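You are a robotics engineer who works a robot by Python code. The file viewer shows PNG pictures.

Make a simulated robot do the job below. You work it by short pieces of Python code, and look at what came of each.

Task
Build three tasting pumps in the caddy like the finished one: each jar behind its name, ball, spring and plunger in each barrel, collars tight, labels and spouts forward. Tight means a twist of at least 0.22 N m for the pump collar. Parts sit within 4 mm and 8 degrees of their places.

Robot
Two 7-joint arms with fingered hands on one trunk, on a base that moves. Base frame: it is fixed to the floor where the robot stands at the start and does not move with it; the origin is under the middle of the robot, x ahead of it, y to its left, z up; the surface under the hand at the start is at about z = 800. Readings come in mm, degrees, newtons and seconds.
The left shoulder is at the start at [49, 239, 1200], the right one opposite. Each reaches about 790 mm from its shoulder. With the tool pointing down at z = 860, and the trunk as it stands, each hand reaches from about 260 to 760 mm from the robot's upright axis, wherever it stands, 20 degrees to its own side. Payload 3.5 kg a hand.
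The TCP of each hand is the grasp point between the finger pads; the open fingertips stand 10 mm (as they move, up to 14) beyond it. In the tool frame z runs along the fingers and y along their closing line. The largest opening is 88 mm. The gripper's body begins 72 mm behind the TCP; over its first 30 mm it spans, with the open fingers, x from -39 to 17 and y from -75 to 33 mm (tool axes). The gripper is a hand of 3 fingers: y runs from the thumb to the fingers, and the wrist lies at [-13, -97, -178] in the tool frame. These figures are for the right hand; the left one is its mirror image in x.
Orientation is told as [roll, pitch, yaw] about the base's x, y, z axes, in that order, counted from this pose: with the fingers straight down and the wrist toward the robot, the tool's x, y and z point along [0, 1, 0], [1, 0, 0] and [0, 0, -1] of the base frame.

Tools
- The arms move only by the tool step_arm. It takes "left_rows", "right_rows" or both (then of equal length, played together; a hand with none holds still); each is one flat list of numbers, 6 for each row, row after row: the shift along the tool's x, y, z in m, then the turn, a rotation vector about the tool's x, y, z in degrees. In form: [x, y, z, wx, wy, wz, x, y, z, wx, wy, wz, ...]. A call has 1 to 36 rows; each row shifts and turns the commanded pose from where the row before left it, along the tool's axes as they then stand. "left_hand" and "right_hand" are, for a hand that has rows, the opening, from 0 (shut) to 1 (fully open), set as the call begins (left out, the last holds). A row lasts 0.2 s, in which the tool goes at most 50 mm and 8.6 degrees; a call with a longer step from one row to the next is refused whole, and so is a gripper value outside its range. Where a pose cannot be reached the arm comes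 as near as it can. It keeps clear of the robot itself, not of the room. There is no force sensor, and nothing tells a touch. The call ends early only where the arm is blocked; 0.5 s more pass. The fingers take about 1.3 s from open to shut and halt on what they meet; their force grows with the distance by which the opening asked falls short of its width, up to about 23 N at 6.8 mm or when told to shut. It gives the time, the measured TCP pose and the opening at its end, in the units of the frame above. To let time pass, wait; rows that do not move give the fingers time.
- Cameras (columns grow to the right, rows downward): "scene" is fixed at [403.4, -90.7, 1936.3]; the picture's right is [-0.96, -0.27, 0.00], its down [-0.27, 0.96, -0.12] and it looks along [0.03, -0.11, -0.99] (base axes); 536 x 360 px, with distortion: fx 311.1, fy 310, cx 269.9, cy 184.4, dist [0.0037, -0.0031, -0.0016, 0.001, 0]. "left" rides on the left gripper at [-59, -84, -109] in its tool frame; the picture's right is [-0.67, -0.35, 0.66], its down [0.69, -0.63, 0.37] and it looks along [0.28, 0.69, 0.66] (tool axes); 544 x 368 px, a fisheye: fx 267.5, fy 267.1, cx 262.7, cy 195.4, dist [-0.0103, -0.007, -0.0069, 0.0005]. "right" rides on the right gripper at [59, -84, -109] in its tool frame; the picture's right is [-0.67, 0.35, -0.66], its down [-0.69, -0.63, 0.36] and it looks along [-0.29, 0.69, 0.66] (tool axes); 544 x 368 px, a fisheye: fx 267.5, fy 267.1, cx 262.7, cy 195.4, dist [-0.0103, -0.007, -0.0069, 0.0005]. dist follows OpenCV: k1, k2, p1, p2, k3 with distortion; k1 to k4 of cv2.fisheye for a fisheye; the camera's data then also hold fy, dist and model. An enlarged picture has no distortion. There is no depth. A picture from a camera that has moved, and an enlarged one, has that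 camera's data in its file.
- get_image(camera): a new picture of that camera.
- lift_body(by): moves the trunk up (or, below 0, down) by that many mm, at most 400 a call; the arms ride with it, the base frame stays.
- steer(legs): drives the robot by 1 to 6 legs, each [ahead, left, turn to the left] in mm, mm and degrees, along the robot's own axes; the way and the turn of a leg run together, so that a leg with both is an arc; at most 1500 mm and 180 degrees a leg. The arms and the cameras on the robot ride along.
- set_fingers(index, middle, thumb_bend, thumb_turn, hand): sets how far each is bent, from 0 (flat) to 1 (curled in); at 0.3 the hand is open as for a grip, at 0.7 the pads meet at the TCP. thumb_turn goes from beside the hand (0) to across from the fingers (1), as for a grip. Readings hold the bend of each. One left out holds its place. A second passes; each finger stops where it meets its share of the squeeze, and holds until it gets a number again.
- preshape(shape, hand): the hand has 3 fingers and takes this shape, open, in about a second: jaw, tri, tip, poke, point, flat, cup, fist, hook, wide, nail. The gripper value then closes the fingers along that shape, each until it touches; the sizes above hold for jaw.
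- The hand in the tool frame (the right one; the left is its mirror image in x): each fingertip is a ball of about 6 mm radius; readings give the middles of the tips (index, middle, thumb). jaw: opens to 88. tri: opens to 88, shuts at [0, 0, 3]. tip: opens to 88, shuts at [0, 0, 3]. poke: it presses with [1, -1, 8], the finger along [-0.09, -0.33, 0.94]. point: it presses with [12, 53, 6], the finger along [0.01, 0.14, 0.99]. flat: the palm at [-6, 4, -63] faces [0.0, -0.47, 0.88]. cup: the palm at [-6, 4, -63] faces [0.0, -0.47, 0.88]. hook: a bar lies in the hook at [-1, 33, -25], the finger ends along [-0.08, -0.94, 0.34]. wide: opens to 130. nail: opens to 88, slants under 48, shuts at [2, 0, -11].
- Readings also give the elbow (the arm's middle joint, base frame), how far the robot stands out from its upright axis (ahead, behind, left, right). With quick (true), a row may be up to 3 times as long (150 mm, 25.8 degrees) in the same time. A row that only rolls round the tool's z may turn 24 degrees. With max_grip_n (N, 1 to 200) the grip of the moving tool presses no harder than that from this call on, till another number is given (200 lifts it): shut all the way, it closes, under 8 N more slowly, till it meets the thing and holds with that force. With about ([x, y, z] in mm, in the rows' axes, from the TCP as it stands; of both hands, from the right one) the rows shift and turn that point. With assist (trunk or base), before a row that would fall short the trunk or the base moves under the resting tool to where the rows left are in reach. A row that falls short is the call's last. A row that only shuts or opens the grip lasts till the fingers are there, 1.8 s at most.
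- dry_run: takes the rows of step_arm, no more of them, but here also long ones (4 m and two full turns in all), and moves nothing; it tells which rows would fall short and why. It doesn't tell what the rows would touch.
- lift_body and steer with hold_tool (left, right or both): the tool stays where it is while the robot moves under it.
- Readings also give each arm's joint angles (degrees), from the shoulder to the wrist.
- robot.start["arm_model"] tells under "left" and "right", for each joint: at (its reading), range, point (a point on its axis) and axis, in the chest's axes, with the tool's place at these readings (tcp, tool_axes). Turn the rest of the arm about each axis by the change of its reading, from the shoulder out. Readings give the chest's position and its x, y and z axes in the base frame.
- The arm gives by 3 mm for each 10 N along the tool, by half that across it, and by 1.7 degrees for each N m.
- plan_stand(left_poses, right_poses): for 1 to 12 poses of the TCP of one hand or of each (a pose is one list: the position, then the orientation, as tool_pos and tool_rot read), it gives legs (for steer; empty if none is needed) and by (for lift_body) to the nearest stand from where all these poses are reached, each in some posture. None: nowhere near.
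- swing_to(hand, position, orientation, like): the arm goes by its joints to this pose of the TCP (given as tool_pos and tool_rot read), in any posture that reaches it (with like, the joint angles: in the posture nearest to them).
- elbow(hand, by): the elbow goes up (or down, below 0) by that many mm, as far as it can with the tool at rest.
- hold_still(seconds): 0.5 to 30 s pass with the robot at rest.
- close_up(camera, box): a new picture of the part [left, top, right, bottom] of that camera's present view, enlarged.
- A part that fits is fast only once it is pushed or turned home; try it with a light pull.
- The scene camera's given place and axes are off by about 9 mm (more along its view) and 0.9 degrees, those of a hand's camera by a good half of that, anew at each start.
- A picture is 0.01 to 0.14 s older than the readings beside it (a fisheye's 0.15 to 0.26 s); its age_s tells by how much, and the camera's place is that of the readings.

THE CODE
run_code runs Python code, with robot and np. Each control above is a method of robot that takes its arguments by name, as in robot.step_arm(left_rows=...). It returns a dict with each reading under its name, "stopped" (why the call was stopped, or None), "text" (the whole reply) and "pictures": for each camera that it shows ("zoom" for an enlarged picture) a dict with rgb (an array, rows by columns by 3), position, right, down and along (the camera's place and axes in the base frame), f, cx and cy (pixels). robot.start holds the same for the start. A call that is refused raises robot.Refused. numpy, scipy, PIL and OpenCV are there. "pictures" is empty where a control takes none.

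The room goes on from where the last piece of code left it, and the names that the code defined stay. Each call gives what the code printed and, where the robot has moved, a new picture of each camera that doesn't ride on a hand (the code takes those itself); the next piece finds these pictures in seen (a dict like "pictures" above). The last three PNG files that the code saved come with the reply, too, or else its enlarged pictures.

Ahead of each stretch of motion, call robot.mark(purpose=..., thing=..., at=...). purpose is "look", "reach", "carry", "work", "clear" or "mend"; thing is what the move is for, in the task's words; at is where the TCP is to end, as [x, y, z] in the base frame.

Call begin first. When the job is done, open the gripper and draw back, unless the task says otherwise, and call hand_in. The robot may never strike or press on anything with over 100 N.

Request:
begin()

```text
The code runs in /workdir/runs/start0.
clock: 0.0
left_tool_pos: [474.4, 203.0, 1009.6]
left_tool_rot: [0.1, 0.1, 0.0]
left_width: 87.8
left_shape: jaw
left_bend: [0.3, 0.3, 0.3, 0.97]
left_fingertips: [[-4.5, 48.4, 1.6], [8.9, 49.2, 3.1], [0.0, -49.4, 1.6]]
left_joint angles: [38.3, -13.5, 16.1, 124.1, 43.8, -148.9, 46.3]
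left_elbow: [213.6, 154.9, 958.1]
right_tool_pos: [416.2, -216.6, 1116.1]
right_tool_rot: [0.1, 0.1, 0.0]
right_width: 87.6
right_shape: jaw
right_bend: [0.3, 0.3, 0.3, 0.97]
right_fingertips: [[5.3, 49.5, 2.1], [-9.4, 49.7, 3.6], [0.0, -50.4, 1.2]]
right_joint angles: [57.8, 66.8, -24.1, 134.9, 111.8, -129.1, 112.6]
right_elbow: [238.3, -472.2, 1171.0]
trunk travel left (down, up): [-275.0, 180.0]
robot x, y, heading: [-1.9, 0.9, 0.0]
stands out: [538.0, 230.0, 313.0, 548.0]
chest position: [-0.5, -1.0, 1198.9]
chest axes: [[0.996, 0.0001, -0.0893], [0.0, 1.0, 0.0009], [0.0893, -0.0009, 0.996]]
at 0 s; pictures: scene
```

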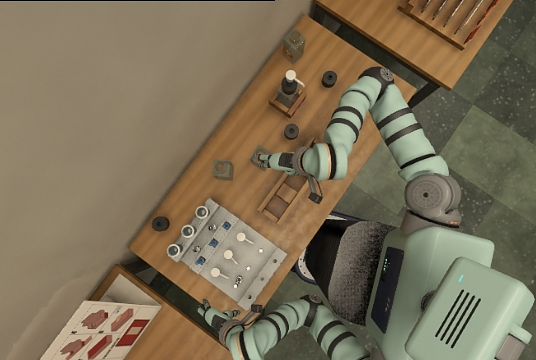

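```python
from PIL import Image
import cv2, json
print(robot.start.keys())
print(robot.start['arm_model'])
def save(p,name,scale=1):
    im=Image.fromarray(p['rgb'])
    if scale!=1: im=im.resize((int(im.width*scale),int(im.height*scale)),Image.LANCZOS)
    im.save(name)
r=robot.close_up(camera='scene',box=[120,0,400,320]); 
print(r['text']); print({k:v for k,v in r['pictures']['zoom'].items() if k!='rgb'}, r['pictures']['zoom']['rgb'].shape)
save(r['pictures']['zoom'],'a.png')
for c in ['left','right']:
    r=robot.get_image(camera=c); print({k:v for k,v in r['pictures'][c].items() if k!='rgb'})
    save(r['pictures'][c],c+'.png',2)
```

```text
dict_keys(['stopped', 'text', 'clock', 'left_tool_pos', 'left_tool_rot', 'left_width', 'left_shape', 'left_bend', 'left_fingertips', 'left_joint angles', 'left_elbow', 'right_tool_pos', 'right_tool_rot', 'right_width', 'right_shape', 'right_bend', 'right_fingertips', 'right_joint angles', 'right_elbow', 'trunk travel left (down, up)', 'robot x, y, heading', 'stands out', 'chest position', 'chest axes', 'pictures', 'arm_model'])
{'left': {'at': [38.25, -13.49, 16.1, 124.11, 43.76, -148.88, 46.3], 'range': [[-66.0, 170.0], [-23.0, 147.0], [-147.0, 147.0], [2.0, 144.0], [-164.0, 164.0], [-164.0, 164.0], [-172.0, 172.0]], 'point': [[37.0, 174.1, 0.8], [49.3, 240.2, 4.9], [97.6, 214.1, -66.9], [234.5, 155.8, -218.9], [297.2, 171.5, -148.0], [374.2, 216.7, 24.6], [411.2, 216.7, -16.1]], 'axis': [[0.0007, -0.9556, -0.2947], [0.7838, -0.1825, 0.5936], [-0.5344, 0.2886, 0.7944], [-0.0865, -0.9536, 0.2883], [-0.3965, -0.2325, -0.8881], [-0.7998, -0.5982, -0.0495], [-0.6717, 0.0007, 0.7408]], 'slides': [False, False, False, False, False, False, False], 'tcp': [486.8, 203.9, -143.7], 'tool_axes': [[0.0, 1.0, -0.0009], [0.9959, 0.0, 0.0906],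 [0.0906, -0.0009, -0.9959]]}, 'right': {'at': [57.84, 66.81, -24.07, 134.9, 111.79, -129.08, 112.56], 'range': [[-66.0, 170.0], [-23.0, 147.0], [-147.0, 147.0], [2.0, 144.0], [-164.0, 164.0], [-164.0, 164.0], [-172.0, 172.0]], 'point': [[36.9, -171.9, 1.2], [53.8, -236.6, 10.2], [103.3, -311.5, 0.9], [240.6, -474.0, -6.1], [280.1, -400.5, 41.4], [307.8, -227.1, 124.8], [344.7, -227.2, 84.0]], 'axis': [[-0.0008, -0.9551, 0.2964], [-0.5303, -0.2509, -0.8098], [0.5486, -0.8298, -0.1022], [-0.3739, -0.3528, 0.8577], [0.1425, 0.892, 0.4291], [0.9283, 0.3322, 0.1667], [0.672, -0.0006, -0.7406]], 'slides': [False, False, False, False, False, False, False], 'tcp': [420.4, -214.6, -43.5], 'tool_axes': [[0.0001, 1.0, -0.0007], [0.9959, -0.0001, 0.091], [0.091, -0.0007, -0.9959]]}}
1.11 times; it has an f, cx and cy of its own
{'position': array([ 403.4,  -90.7, 1936.3]), 'right': array([-0.9627, -0.2705,  0.    ]), 'down': array([-0.2686,  0.9562, -0.1165]), 'along': array([ 0.0315, -0.1122, -0.9932]), 'f': 346.5, 'cx': 279.1, 'cy': 205.2, 'age_s': 0.042} (357, 536, 3)
{'position': array([ 389.8,  145.4, 1119.6]), 'right': array([-0.3497, -0.6687, -0.6562]), 'down': array([-0.6303,  0.6861, -0.3632]), 'along': array([ 0.6931,  0.2865, -0.6615]), 'f': 267.5, 'cx': 262.7, 'cy': 195.4, 'fy': 267.1, 'dist': array([-0.0103, -0.007 , -0.0069,  0.0005]), 'model': 'fisheye', 'age_s': 0.165}
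{'position': array([ 333.9, -157.1, 1223.8]), 'right': array([ 0.3494, -0.6704,  0.6545]), 'down': array([-0.6294, -0.6855, -0.3662]), 'along': array([ 0.6941, -0.284 , -0.6615]), 'f': 267.5, 'cx': 262.7, 'cy': 195.4, 'fy': 267.1, 'dist': array([-0.0103, -0.007 , -0.0069,  0.0005]), 'model': 'fisheye', 'age_s': 0.205}
at 0 s; pictures: a.png, left.png, right.png
```

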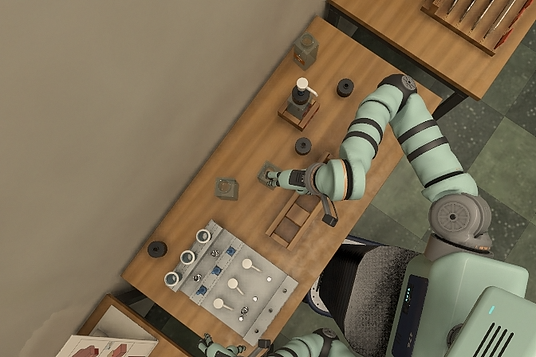

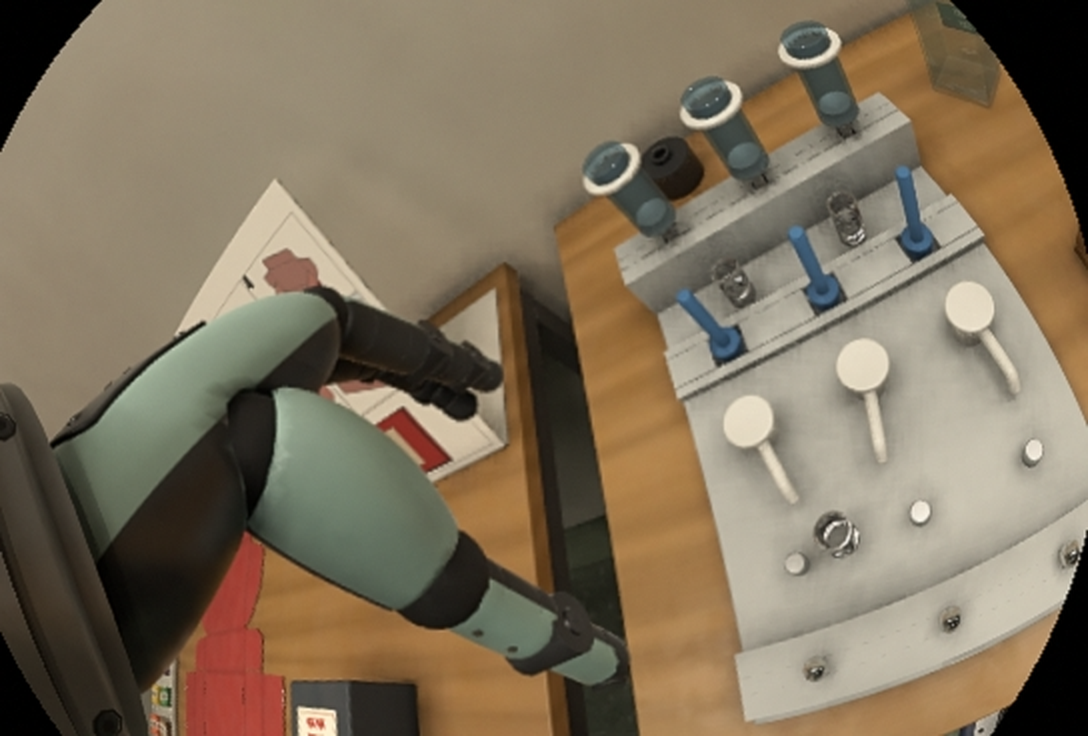

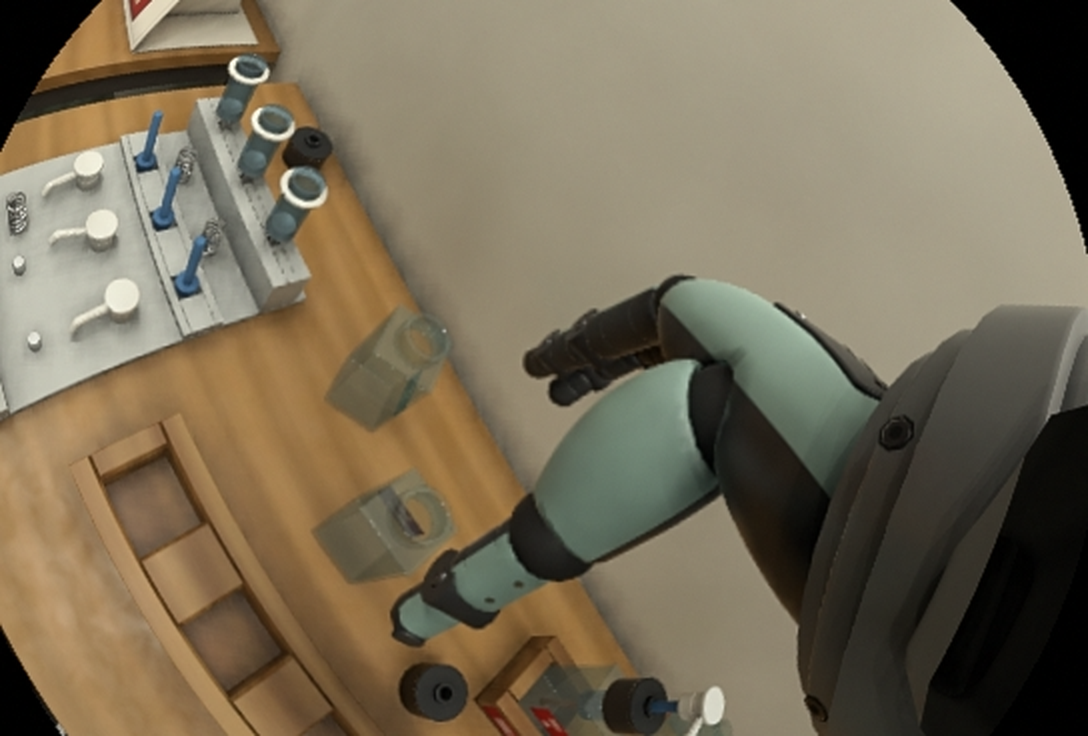

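```python
def zoom(cam,box,name,scale=2):
    r=robot.close_up(camera=cam,box=box); p=r['pictures']['zoom']; save(p,name,scale); print(r['text'],p['rgb'].shape); return p
Z={}
Z['s1']=zoom('scene',[150,190,300,320],'a.png')
Z['s2']=zoom('scene',[200,110,350,240],'b.png')
Z['s3']=zoom('scene',[250,20,370,130],'c.png')
```

```text
2.73 times; it has an f, cx and cy of its own (357, 536, 3)
2.74 times; it has an f, cx and cy of its own (357, 536, 3)
3.25 times; it has an f, cx and cy of its own (357, 536, 3)
at 0 s; pictures: a.png, b.png, c.png
```

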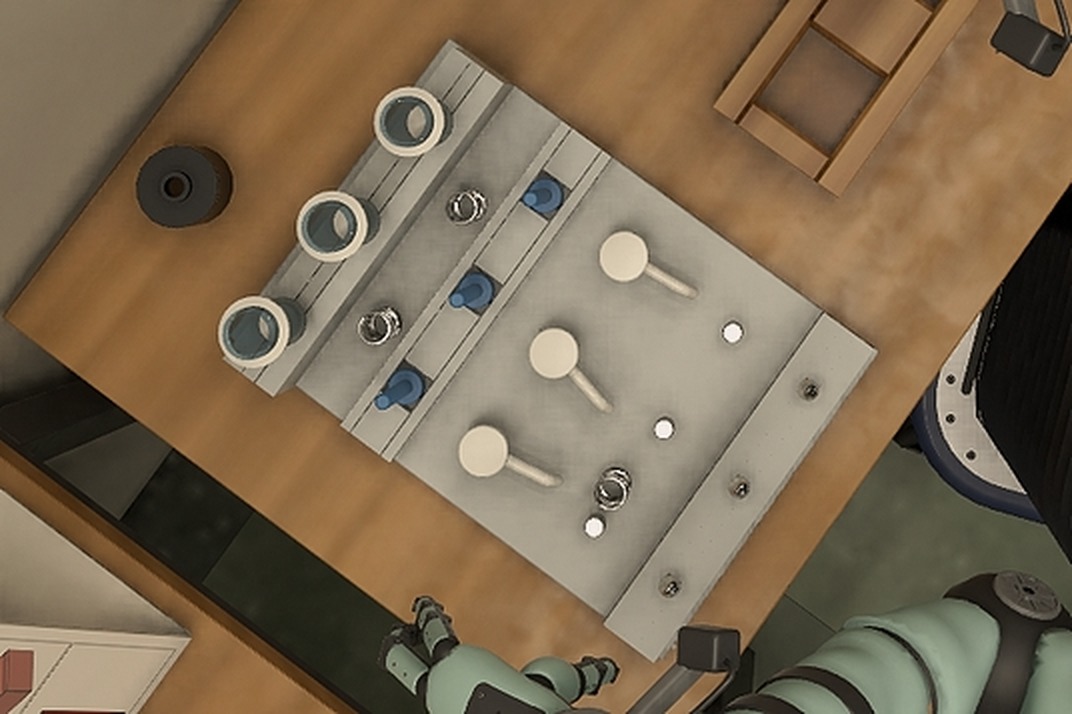

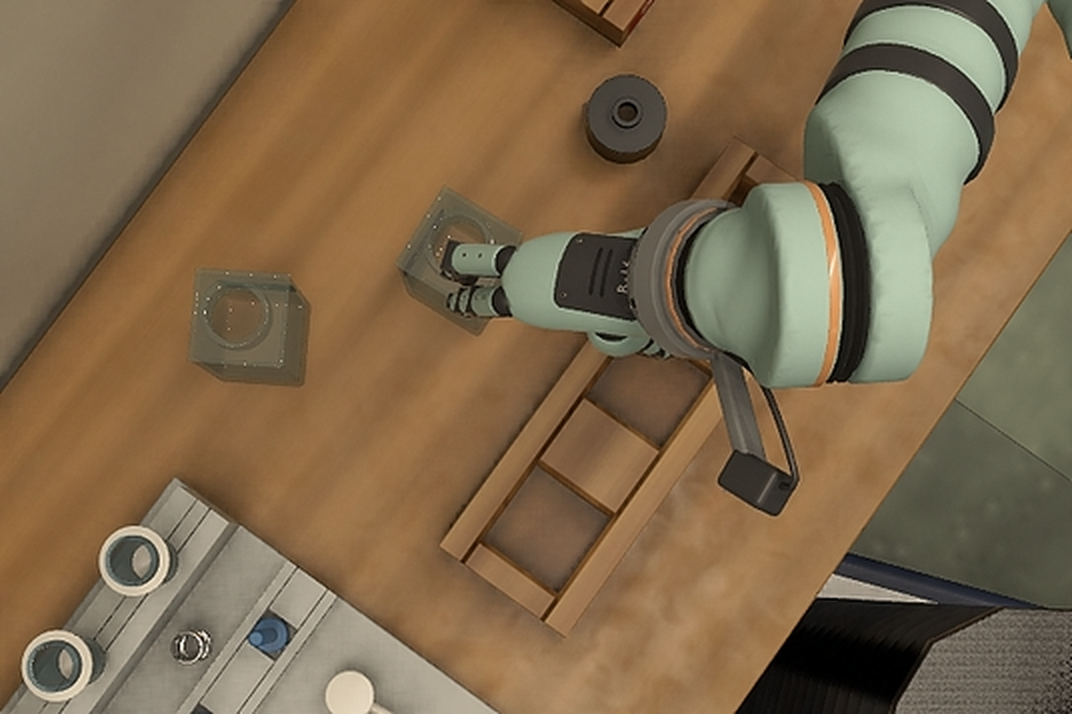

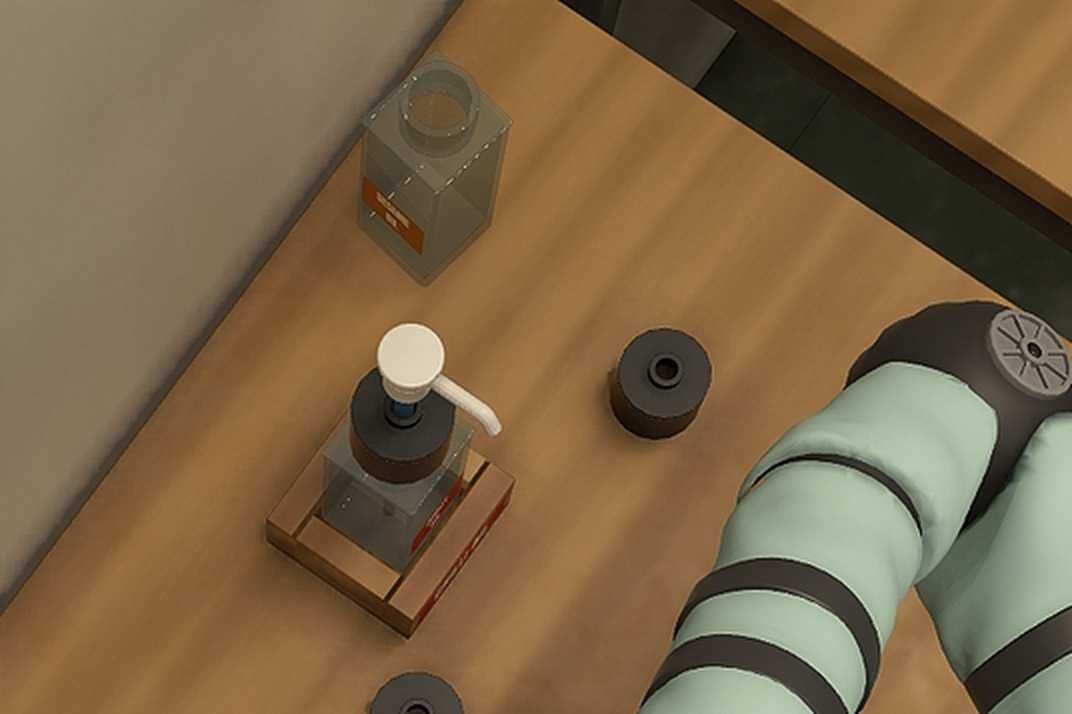

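```python
Z['l1']=zoom('left',[280,0,480,160],'a.png')
Z['l2']=zoom('left',[320,70,500,220],'b.png')
Z['l3']=zoom('left',[350,160,544,368],'c.png')
```

```text
0.98 times; it has an f, cx and cy of its own (544, 544, 3)
1.62 times; it has an f, cx and cy of its own (544, 544, 3)
0.85 times; it has an f, cx and cy of its own (544, 544, 3)
at 0 s; pictures: a.png, b.png, c.png
```

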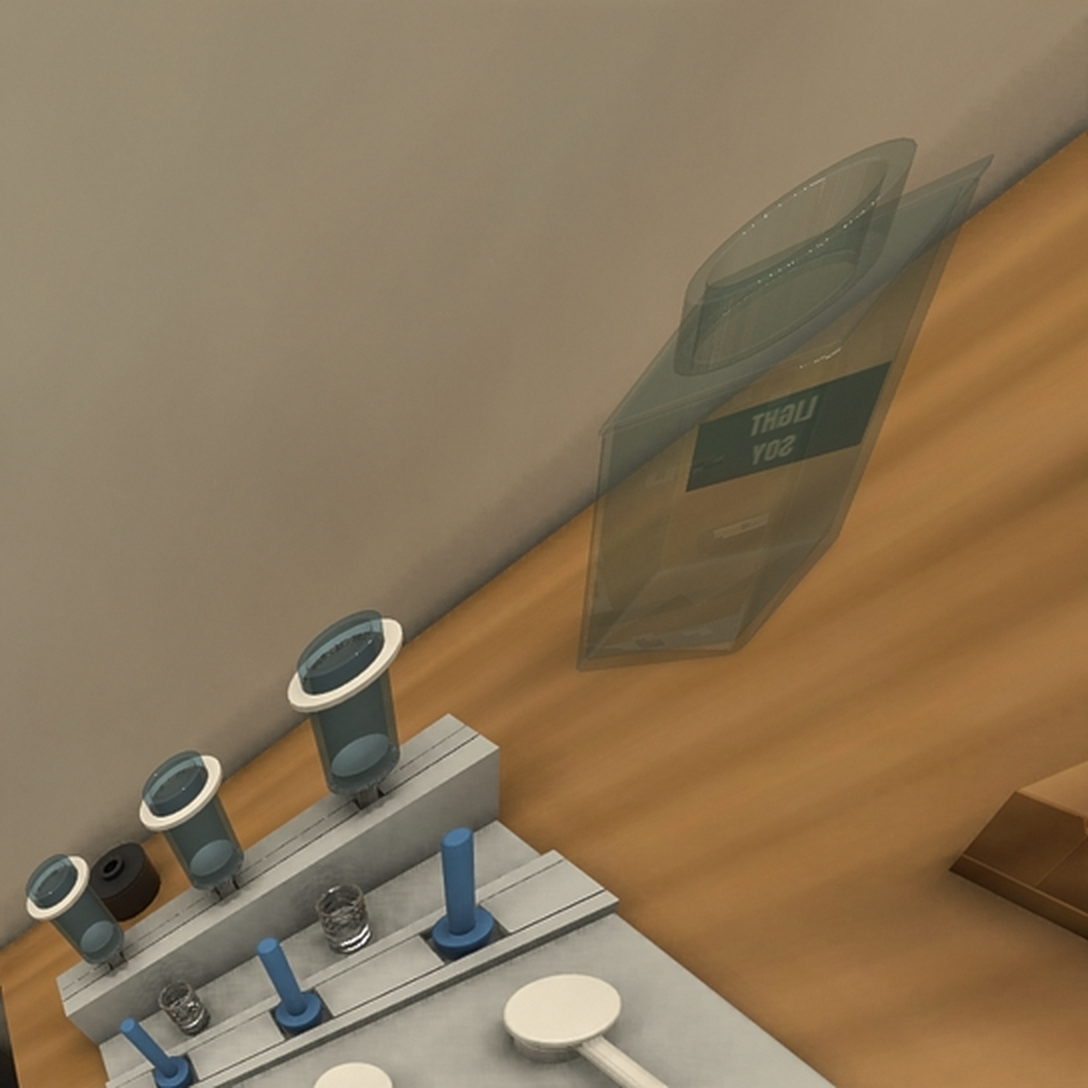

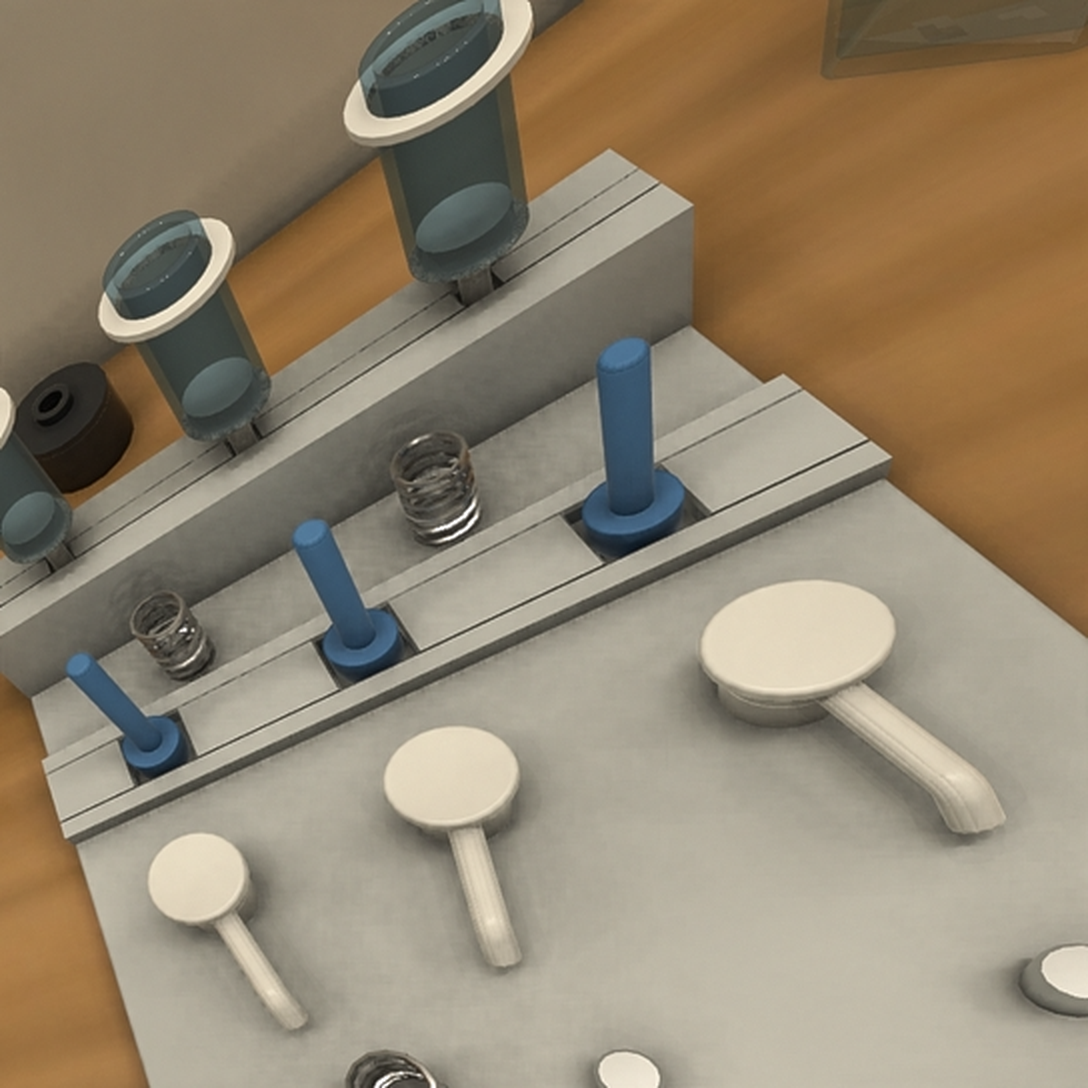

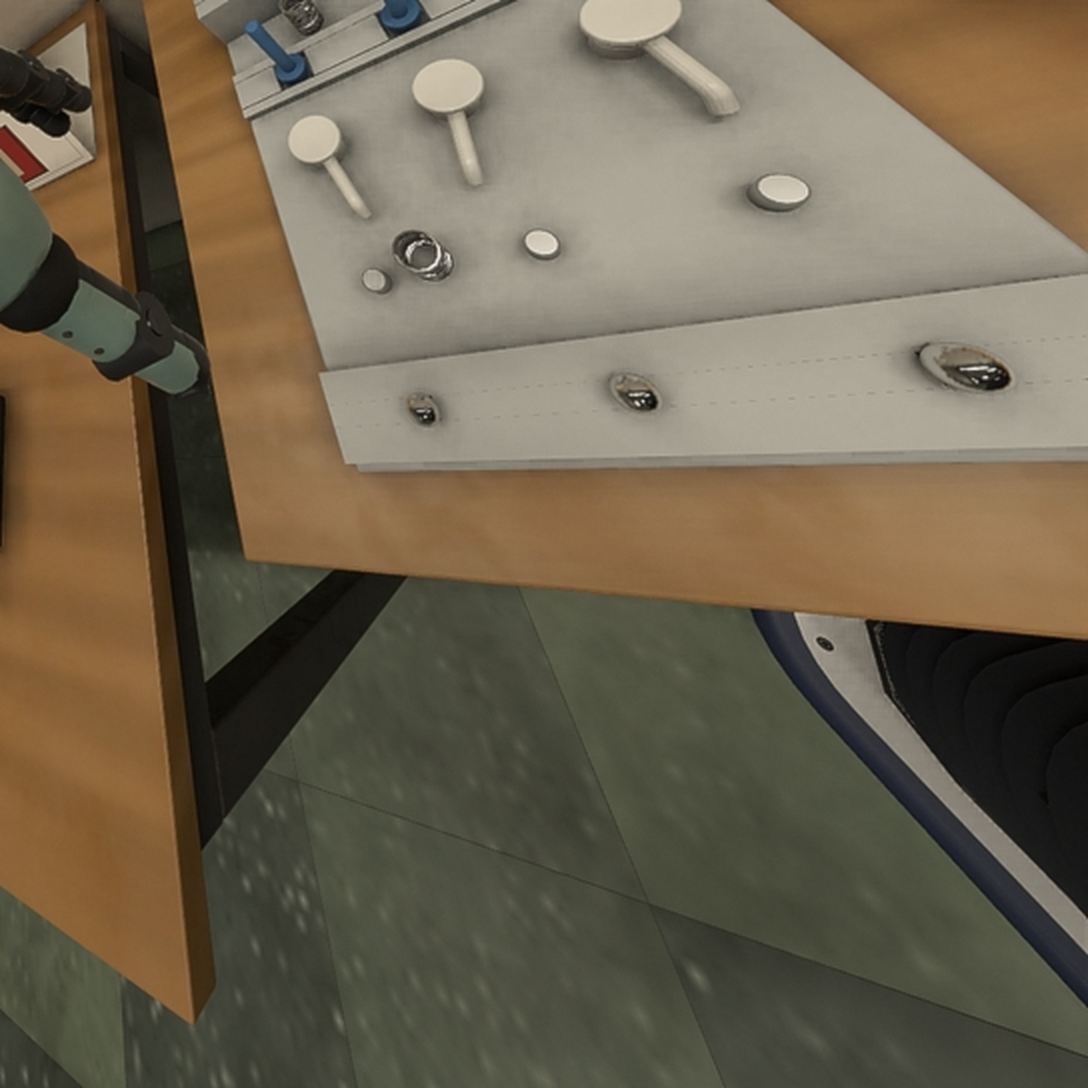

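```python
Z['r1']=zoom('right',[40,15,190,175],'a.png')
Z['r2']=zoom('right',[130,140,260,300],'b.png')
Z['r3']=zoom('right',[190,300,390,368],'c.png')
```

```text
1.58 times; it has an f, cx and cy of its own (544, 544, 3)
2.95 times; it has an f, cx and cy of its own (544, 544, 3)
2.13 times; it has an f, cx and cy of its own (544, 544, 3)
at 0 s; pictures: a.png, b.png, c.png
```

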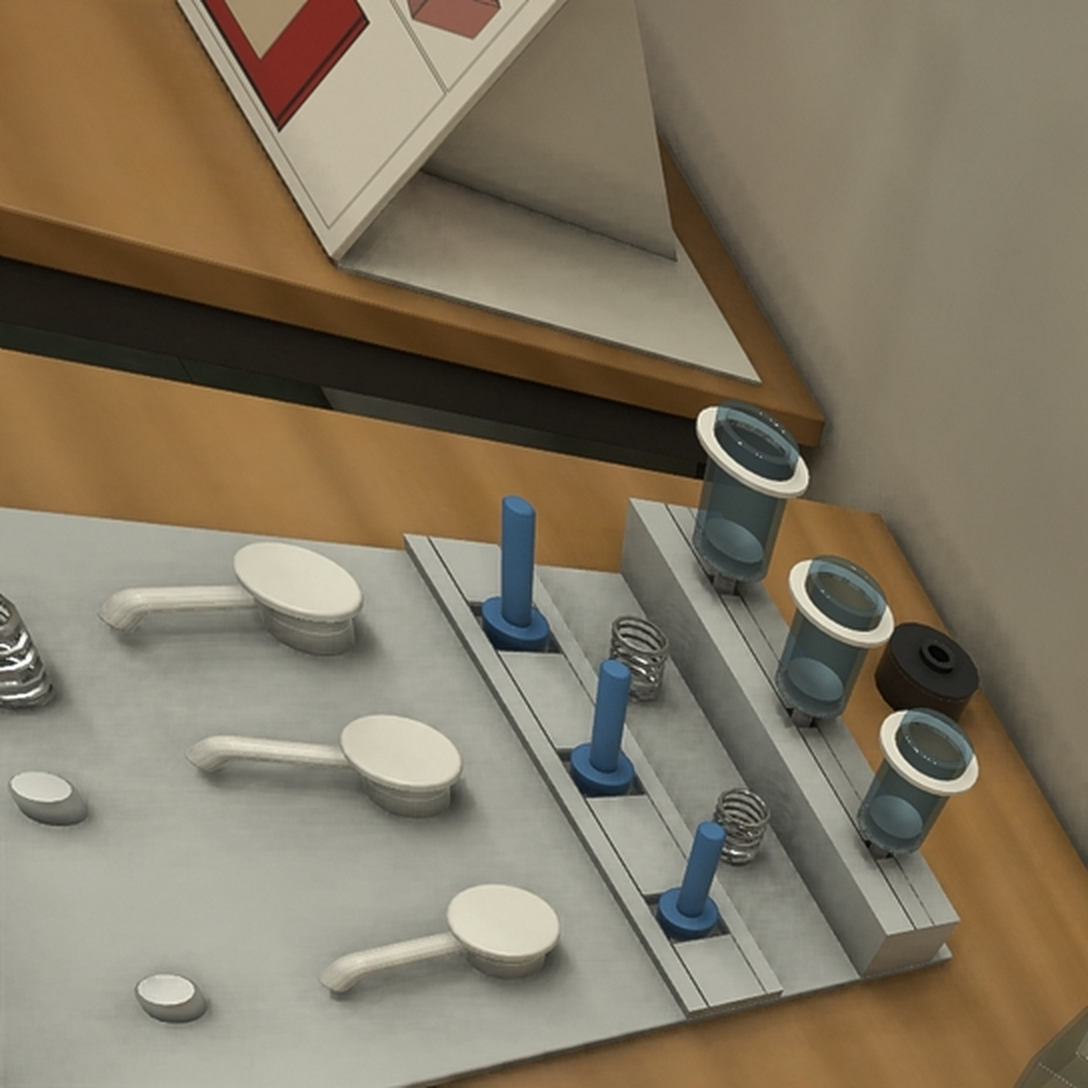

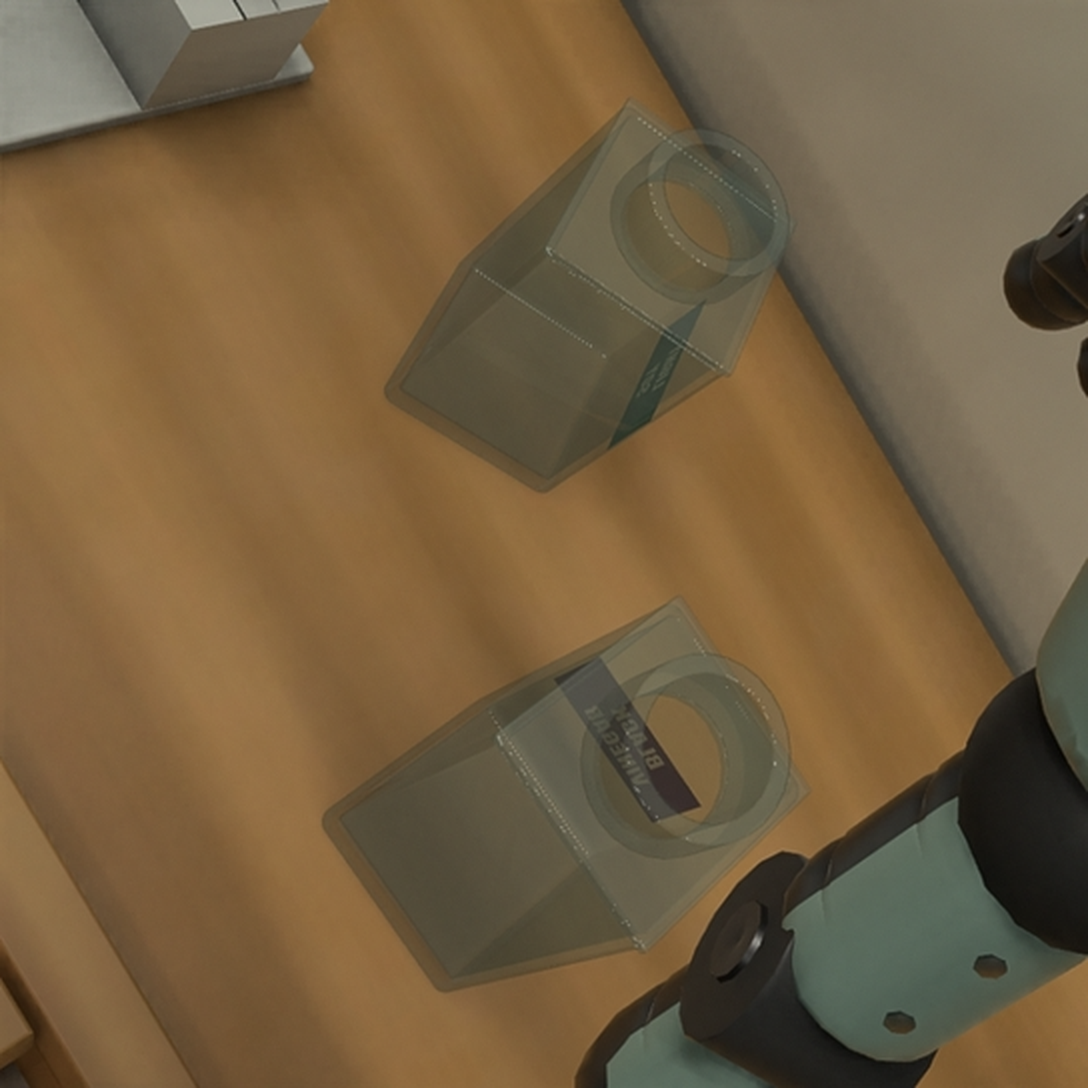

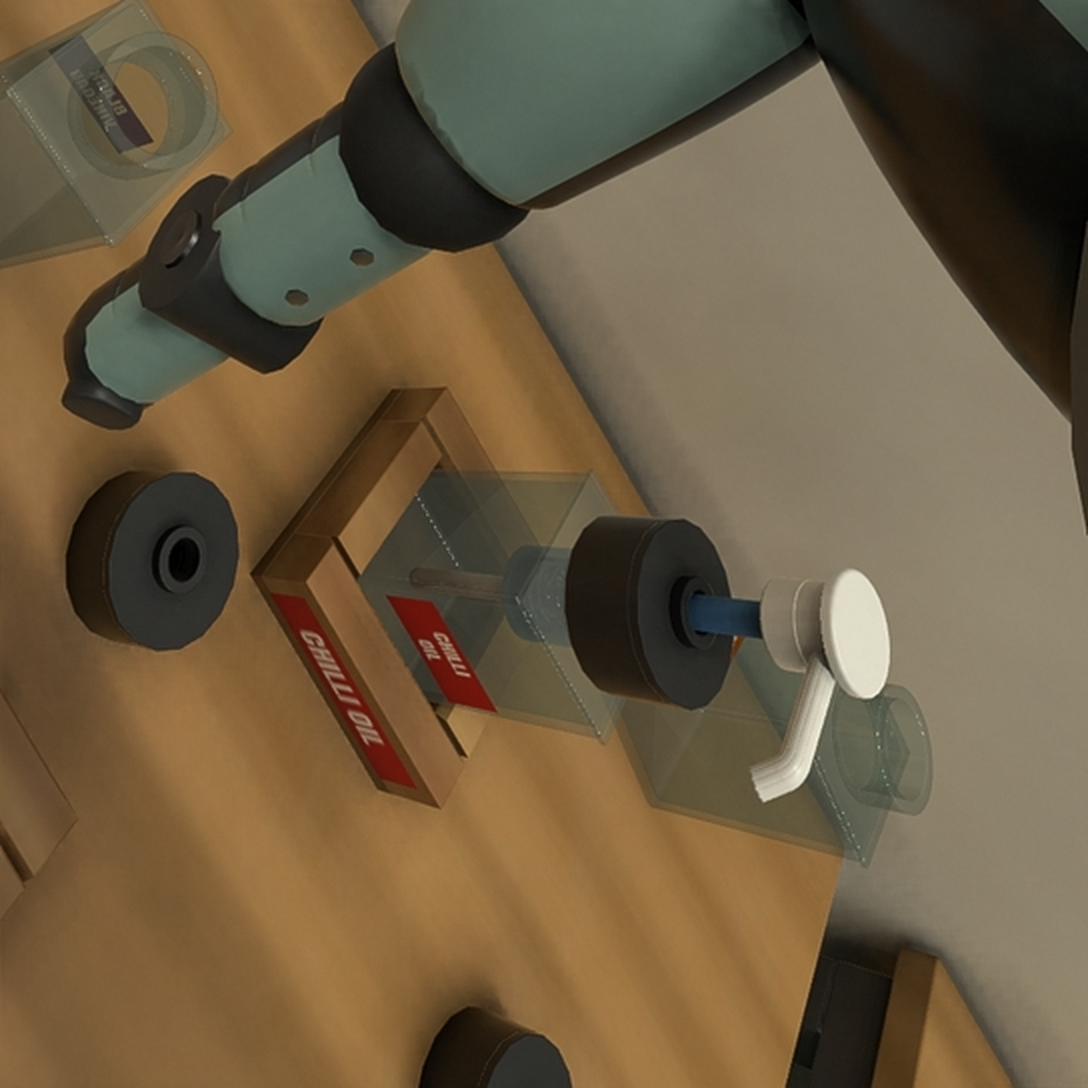

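```python
from scipy.spatial.transform import Rotation as Rot
from scipy.optimize import least_squares
np.set_printoptions(precision=1,suppress=True,linewidth=160)
def camR(p): return np.array([p['right'],p['down'],p['along']],float)  # rows
def ray(p,u,v):
    fy=p.get('fy',p['f'])
    K=np.array([[p['f'],0,p['cx']],[0,fy,p['cy']],[0,0,1.]])
    pt=np.array([[[u,v]]],float)
    if p.get('model')=='fisheye':
        x=(u-p['cx'])/p['f']; y=(v-p['cy'])/fy; td=np.hypot(x,y); k=p['dist']; t=td
        for _ in range(20): t=td/(1+k[0]*t**2+k[1]*t**4+k[2]*t**6+k[3]*t**8)
        d=np.array([np.sin(t)*x/max(td,1e-9),np.sin(t)*y/max(td,1e-9),np.cos(t)])
    elif 'dist' in p and p['dist'] is not None:
        q=cv2.undistortPoints(pt,K,np.array(p['dist'],float))[0,0]; d=np.array([q[0],q[1],1])
    else: d=np.array([(u-p['cx'])/p['f'],(v-p['cy'])/fy,1])
    d=camR(p).T@d
    return np.array(p['position'],float),d/np.linalg.norm(d)
def proj(p,X):
    X=np.atleast_2d(np.array(X,float)); c=(X-np.array(p['position']))@camR(p).T
    fy=p.get('fy',p['f'])
    if p.get('model')=='fisheye':
        r=np.hypot(c[:,0],c[:,1]); t=np.arctan2(r,c[:,2]); k=p['dist']
        td=t*(1+k[0]*t**2+k[1]*t**4+k[2]*t**6+k[3]*t**8); x=td*c[:,0]/np.maximum(r,1e-9); y=td*c[:,1]/np.maximum(r,1e-9)
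    else:
        x=c[:,0]/c[:,2]; y=c[:,1]/c[:,2]
        if 'dist' in p and p['dist'] is not None:
            k1,k2,p1,p2,k3=p['dist']; r2=x*x+y*y; s=1+k1*r2+k2*r2**2+k3*r2**3
            x,y=x*s+2*p1*x*y+p2*(r2+2*x*x), y*s+p1*(r2+2*y*y)+2*p2*x*y
    return np.c_[x*p['f']+p['cx'],y*fy+p['cy']]
def onz(p,u,v,z):
    o,d=ray(p,u,v); return o+d*(z-o[2])/d[2]
def tri(obs):
    A=np.zeros((3,3));b=np.zeros(3);rs=[]
    for p,u,v in obs:
        o,d=ray(p,u,v);M=np.eye(3)-np.outer(d,d);A+=M;b+=M@o;rs.append((o,M))
    X=np.linalg.solve(A,b); return X,np.array([np.linalg.norm(M@(X-o)) for o,M in rs])
def h(u,v,s=2): return ((u+.5)/s-.5,(v+.5)/s-.5)
for k,p in Z.items(): print(k,{a:(np.round(b,3).tolist() if not isinstance(b,str) else b) for a,b in p.items() if a!='rgb'})
S0=robot.get_image(camera='scene')['pictures']['scene']
L0=robot.get_image(camera='left')['pictures']['left']; R0=robot.get_image(camera='right')['pictures']['right']
# table corners
for n,(p,u,v) in {'tabcorner far-left':(Z['s1'],5,318),'caddy1':(Z['s2'],441,546),'caddy2':(Z['s2'],566,637),'caddy3':(Z['s2'],735,137),'trayA':(Z['s1'],877,351),'trayB':(Z['s1'],654,661),'edge1':(Z['s1'],1072,185),'edge2':(Z['s1'],760,645)}.items():
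    print(n,onz(p,*h(u,v),800))
print(tri([(Z['s1'],*h(623,256)),(Z['l2'],*h(798,637)),(Z['r1'],*h(504,922))]))
print(tri([(Z['s1'],*h(553,352)),(Z['l2'],*h(452,776)),(Z['r1'],*h(401,753))]))
print(tri([(Z['s1'],*h(482,450)),(Z['l2'],*h(199,878)),(Z['r1'],*h(297,582))]))
```

```text
s1 {'position': [403.4, -90.7, 1936.3], 'right': [-0.963, -0.27, 0.0], 'down': [-0.269, 0.956, -0.116], 'along': [0.032, -0.112, -0.993], 'f': 849.5, 'cx': 390.8, 'cy': -15.4, 'age_s': 0.042}
s2 {'position': [403.4, -90.7, 1936.3], 'right': [-0.963, -0.27, 0.0], 'down': [-0.269, 0.956, -0.116], 'along': [0.032, -0.112, -0.993], 'f': 852.2, 'cx': 254.0, 'cy': 204.2, 'age_s': 0.042}
s3 {'position': [403.4, -90.7, 1936.3], 'right': [-0.963, -0.27, 0.0], 'down': [-0.269, 0.956, -0.116], 'along': [0.032, -0.112, -0.993], 'f': 1010.3, 'cx': 138.0, 'cy': 533.9, 'age_s': 0.042}
l1 {'position': [389.8, 145.4, 1119.6], 'right': [-0.35, -0.669, -0.656], 'down': [-0.63, 0.686, -0.363], 'along': [0.693, 0.286, -0.662], 'f': 261.6, 'cx': -17.2, 'cy': 560.8, 'age_s': 0.165}
l2 {'position': [389.8, 145.4, 1119.6], 'right': [-0.35, -0.669, -0.656], 'down': [-0.63, 0.686, -0.363], 'along': [0.693, 0.286, -0.662], 'f': 432.9, 'cx': -94.7, 'cy': 412.1, 'age_s': 0.165}
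l3 {'position': [389.8, 145.4, 1119.6], 'right': [-0.35, -0.669, -0.656], 'down': [-0.63, 0.686, -0.363], 'along': [0.693, 0.286, -0.662], 'f': 227.8, 'cx': 55.3, 'cy': 55.3, 'age_s': 0.165}
r1 {'position': [333.9, -157.1, 1223.8], 'right': [0.349, -0.67, 0.654], 'down': [-0.629, -0.686, -0.366], 'along': [0.694, -0.284, -0.662], 'f': 422.0, 'cx': 661.8, 'cy': 556.9, 'age_s': 0.205}
r2 {'position': [333.9, -157.1, 1223.8], 'right': [0.349, -0.67, 0.654], 'down': [-0.629, -0.686, -0.366], 'along': [0.694, -0.284, -0.662], 'f': 790.2, 'cx': 504.6, 'cy': 182.3, 'age_s': 0.205}
r3 {'position': [333.9, -157.1, 1223.8], 'right': [0.349, -0.67, 0.654], 'down': [-0.629, -0.686, -0.366], 'along': [0.694, -0.284, -0.662], 'f': 569.0, 'cx': 188.0, 'cy': -88.0, 'age_s': 0.205}
tabcorner far-left [869.  141.2 800. ]
caddy1 [ 457.8 -118.5  800. ]
caddy2 [361.8 -83.2 800. ]
caddy3 [ 340.9 -441.3  800. ]
trayA [311.4   6.6 800. ]
trayB [397.7 233.9 800. ]
edge1 [ 215.4 -132.6  800. ]
edge2 [334.8 205.9 800. ]
(array([487.8,   2.9, 832.1]), array([12.7,  7.8,  9.6]))
(array([514. ,  73.5, 831.9]), array([13.1,  9.2,  8.1]))
(array([539.3, 143.7, 834. ]), array([12.9, 10.9,  6.1]))
at 0 s; pictures: none, as the robot has not moved
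```

```python
print(proj(L0,[[362,-83,815],[300,-300,815],[270,-400,815]]), proj(R0,[[362,-83,815],[300,-300,815],[270,-400,815]]))
Z['l4']=zoom('left',[490,90,544,200],'a.png')
Z['r4']=zoom('right',[20,200,180,368],'b.png')
Z['s4']=zoom('scene',[268,22,328,67],'c.png')
```

```text
[[579.1 170.5]
 [606.  105.8]
 [603.7  89.8]] [[ 41.3 253.8]
 [136.6 379.9]
 [182.5 420.1]]
0.93 times; it has an f, cx and cy of its own (544, 544, 3)
0.96 times; it has an f, cx and cy of its own (544, 544, 3)
7.94 times; it has an f, cx and cy of its own (357, 536, 3)
at 0 s; pictures: a.png, b.png, c.png
```

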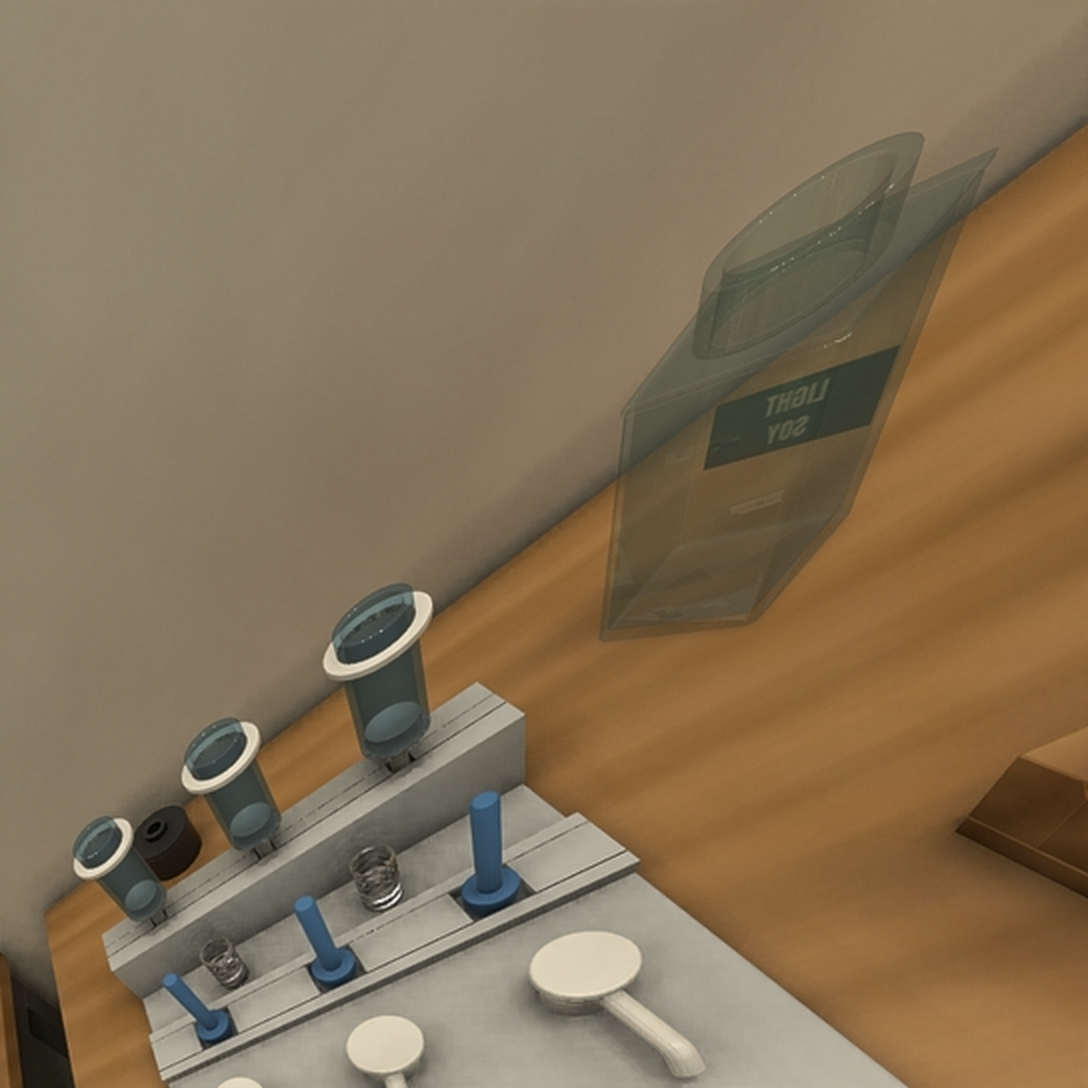

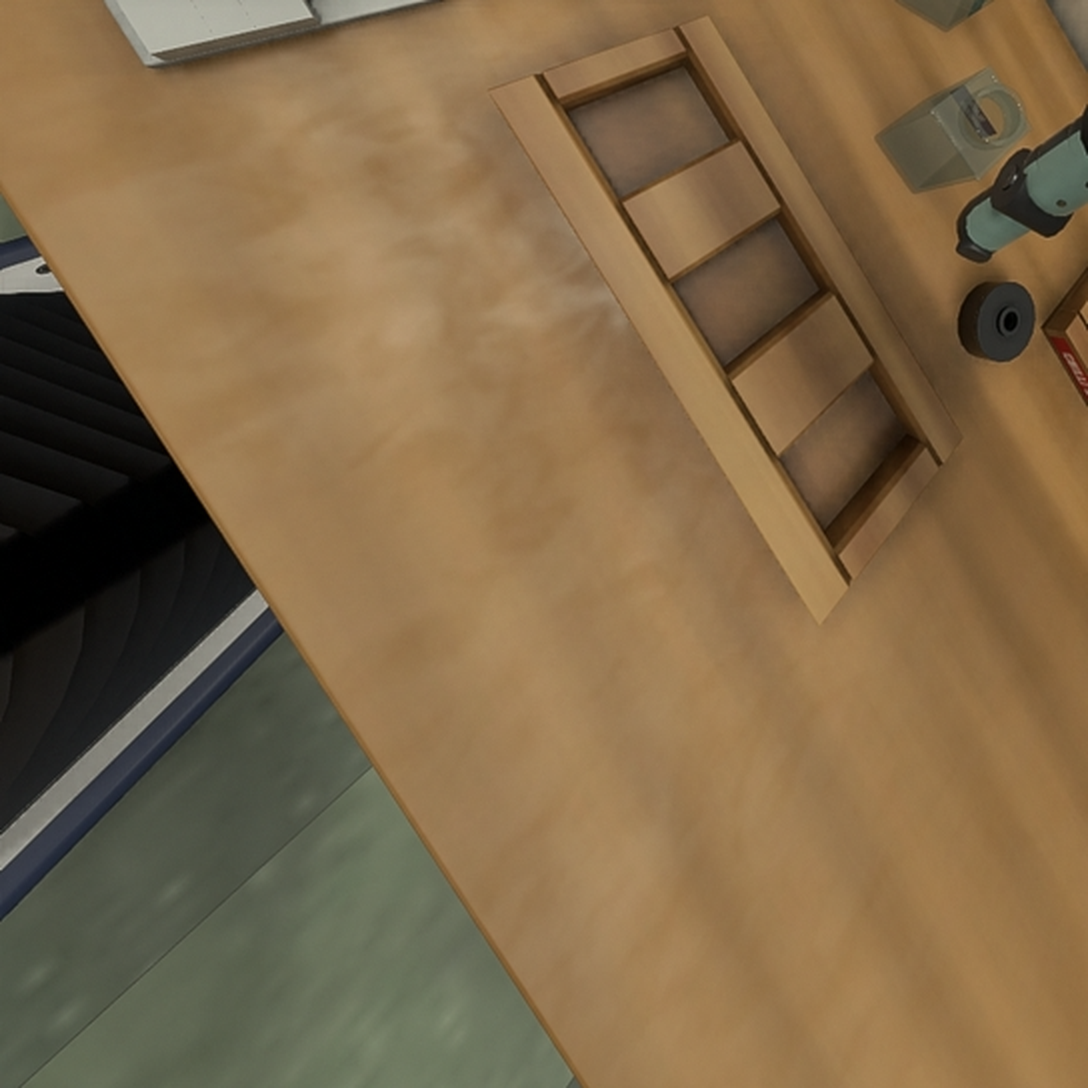

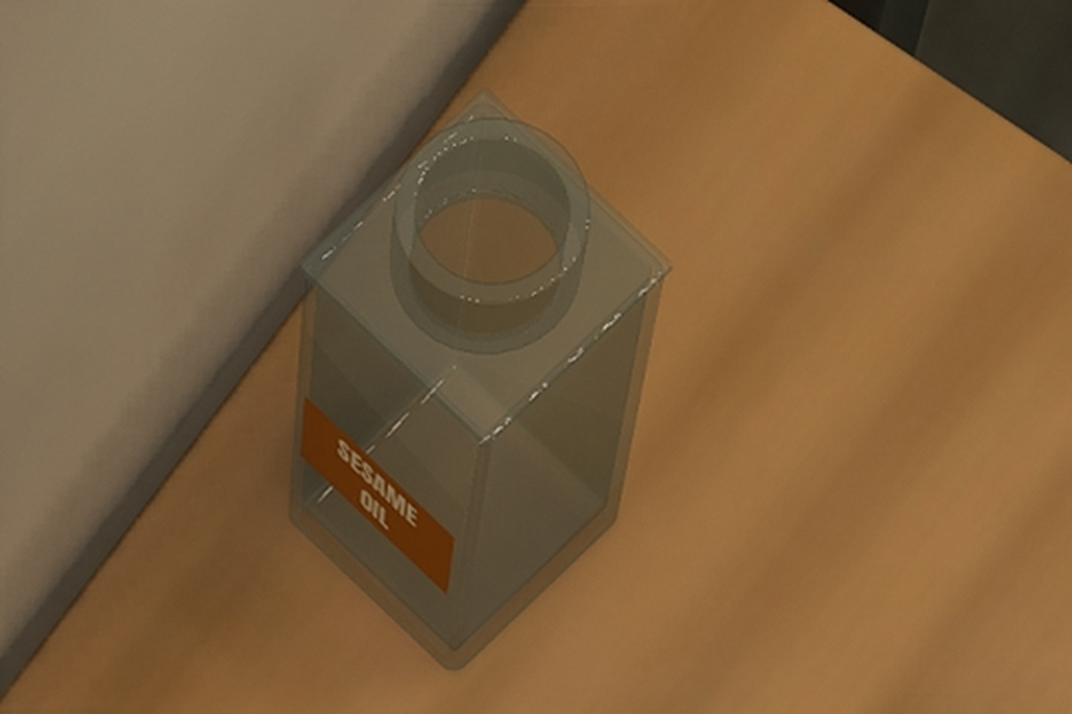

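```python
from PIL import ImageDraw
DELTA={'scene':np.zeros(6),'left':np.zeros(6),'right':np.zeros(6)}   # t(mm) and rotvec(deg) in camera frame
def orth(R):
    U,_,Vt=np.linalg.svd(R); return U@Vt
def corr(v,D=None):
    "virtual/raw picture -> corrected camera dict"
    d=(D or DELTA)[v['cam']]; R0_=v['R0']
    Rc=Rot.from_rotvec(d[3:],degrees=True).as_matrix().T@R0_
    Rv=v['Rrel']@Rc
    q={k:v[k] for k in ('f','cx','cy','fy','dist','model') if k in v}
    q.update(position=v['p0']+R0_.T@d[:3],right=Rv[0],down=Rv[1],along=Rv[2]); return q
def wrap(p,cam):
    v=dict(p); v.update(cam=cam,R0=orth(camR(p)),p0=np.array(p['position'],float),Rrel=np.eye(3)); return v
def raw(cam): return wrap(robot.get_image(camera=cam)['pictures'][cam],cam)
TH=np.radians(-19.5); EA=np.array([np.cos(TH),np.sin(TH),0]); EL=np.array([-np.sin(TH),np.cos(TH),0]); EZ=np.array([0,0,1.])
V={}
def look(cam,X,rad,name=None,n=700,up=None):
    "enlarged picture, turned to look straight at X, upright; rad = half width in mm"
    b=raw(cam); c=corr(b); X=np.array(X,float); z=X-c['position']; dist=np.linalg.norm(z); z/=dist
    if up is None: up=EA if (cam=='scene' or z[2]<-0.97) else EZ
    x=np.cross(z,up); x/=np.linalg.norm(x); y=np.cross(z,x); Rv=np.array([x,y,z]); f=n/2*dist/rad
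    pts=np.array([X+rad*(i*x+j*y) for i in(-1,0,1) for j in(-1,0,1)]); uv=proj(c,pts); H_,W_=b['rgb'].shape[:2]
    box=[int(np.clip(np.floor(uv[:,0].min()),0,W_-9)),int(np.clip(np.floor(uv[:,1].min()),0,H_-9)),int(np.clip(np.ceil(uv[:,0].max()),9,W_)),int(np.clip(np.ceil(uv[:,1].max()),9,H_))]
    box[2]=max(box[2],box[0]+9); box[3]=max(box[3],box[1]+9)
    p=robot.close_up(camera=cam,box=box)['pictures']['zoom']
    Rrel=Rv@camR(c).T
    Kz=np.array([[p['f'],0,p['cx']],[0,p['f'],p['cy']],[0,0,1]]); Kv=np.array([[f,0,(n-1)/2],[0,f,(n-1)/2],[0,0,1]])
    Rz=orth(camR(p))@b['R0'].T
    img=cv2.warpPerspective(p['rgb'],Kz@Rz@Rrel.T@np.linalg.inv(Kv),(n,n),flags=cv2.INTER_CUBIC|cv2.WARP_INVERSE_MAP)
    v=dict(rgb=img,f=f,cx=(n-1)/2,cy=(n-1)/2,cam=cam,R0=b['R0'],p0=b['p0'],Rrel=Rrel)
    if name: V[name]=v
    return v
def circ(c,r,n=60,ax=EZ):
    ax=np.array(ax,float); e1=np.cross(ax,[0,1,0.01]); e1/=np.linalg.norm(e1); e2=np.cross(ax,e1)
    t=np.linspace(0,2*np.pi,n); return np.array(c,float)+r*(np.outer(np.cos(t),e1)+np.outer(np.sin(t),e2))
def draw(v,curves=(),pts=(),grid=0,gain=1,dots=True):
    img=np.clip(v['rgb'].astype(float)*gain,0,255).astype(np.uint8).copy(); c=corr(v)
    if grid:
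        for k in range(0,img.shape[1],grid): cv2.line(img,(k,0),(k,8),(255,255,0),1); cv2.putText(img,str(k),(k+2,18),0,0.35,(255,255,0),1)
        for k in range(0,img.shape[0],grid): cv2.line(img,(0,k),(8,k),(255,255,0),1); cv2.putText(img,str(k),(10,k+4),0,0.35,(255,255,0),1)
    cols=[(255,0,0),(0,255,0),(255,0,255),(0,255,255),(255,255,0)]
    for i,C in enumerate(curves):
        uv=np.clip(proj(c,C),-5e3,5e3)
        if dots and len(C)>20:
            for q in uv: cv2.circle(img,tuple(int(round(t*16)) for t in q),16,cols[i%5],-1,cv2.LINE_AA,4)
        else: cv2.polylines(img,[np.round(uv*16).astype(np.int32)],False,cols[i%5],1,cv2.LINE_AA,4)
    for i,P in enumerate(pts):
        q=np.clip(proj(c,P)[0],-5e3,5e3); cv2.drawMarker(img,(int(round(q[0])),int(round(q[1]))),cols[i%5],cv2.MARKER_CROSS,9,1)
    return img
def show(imgs,name='a.png'):
    imgs=[i['rgb'] if isinstance(i,dict) else i for i in imgs]
    Image.fromarray(np.hstack(imgs)).save(name)
def P(name,u,v): return (corr(V[name]),u,v)
a=look('scene',[600,30,830],140,'s_rack',n=1000); show([a],'a.png')
a=look('left',[600,30,830],130,'l_rack',n=1000); show([a],'b.png')
a=look('right',[600,30,830],140,'r_rack',n=1000); show([a],'c.png')
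```

```text
at 0 s; pictures: a.png, b.png, c.png
```

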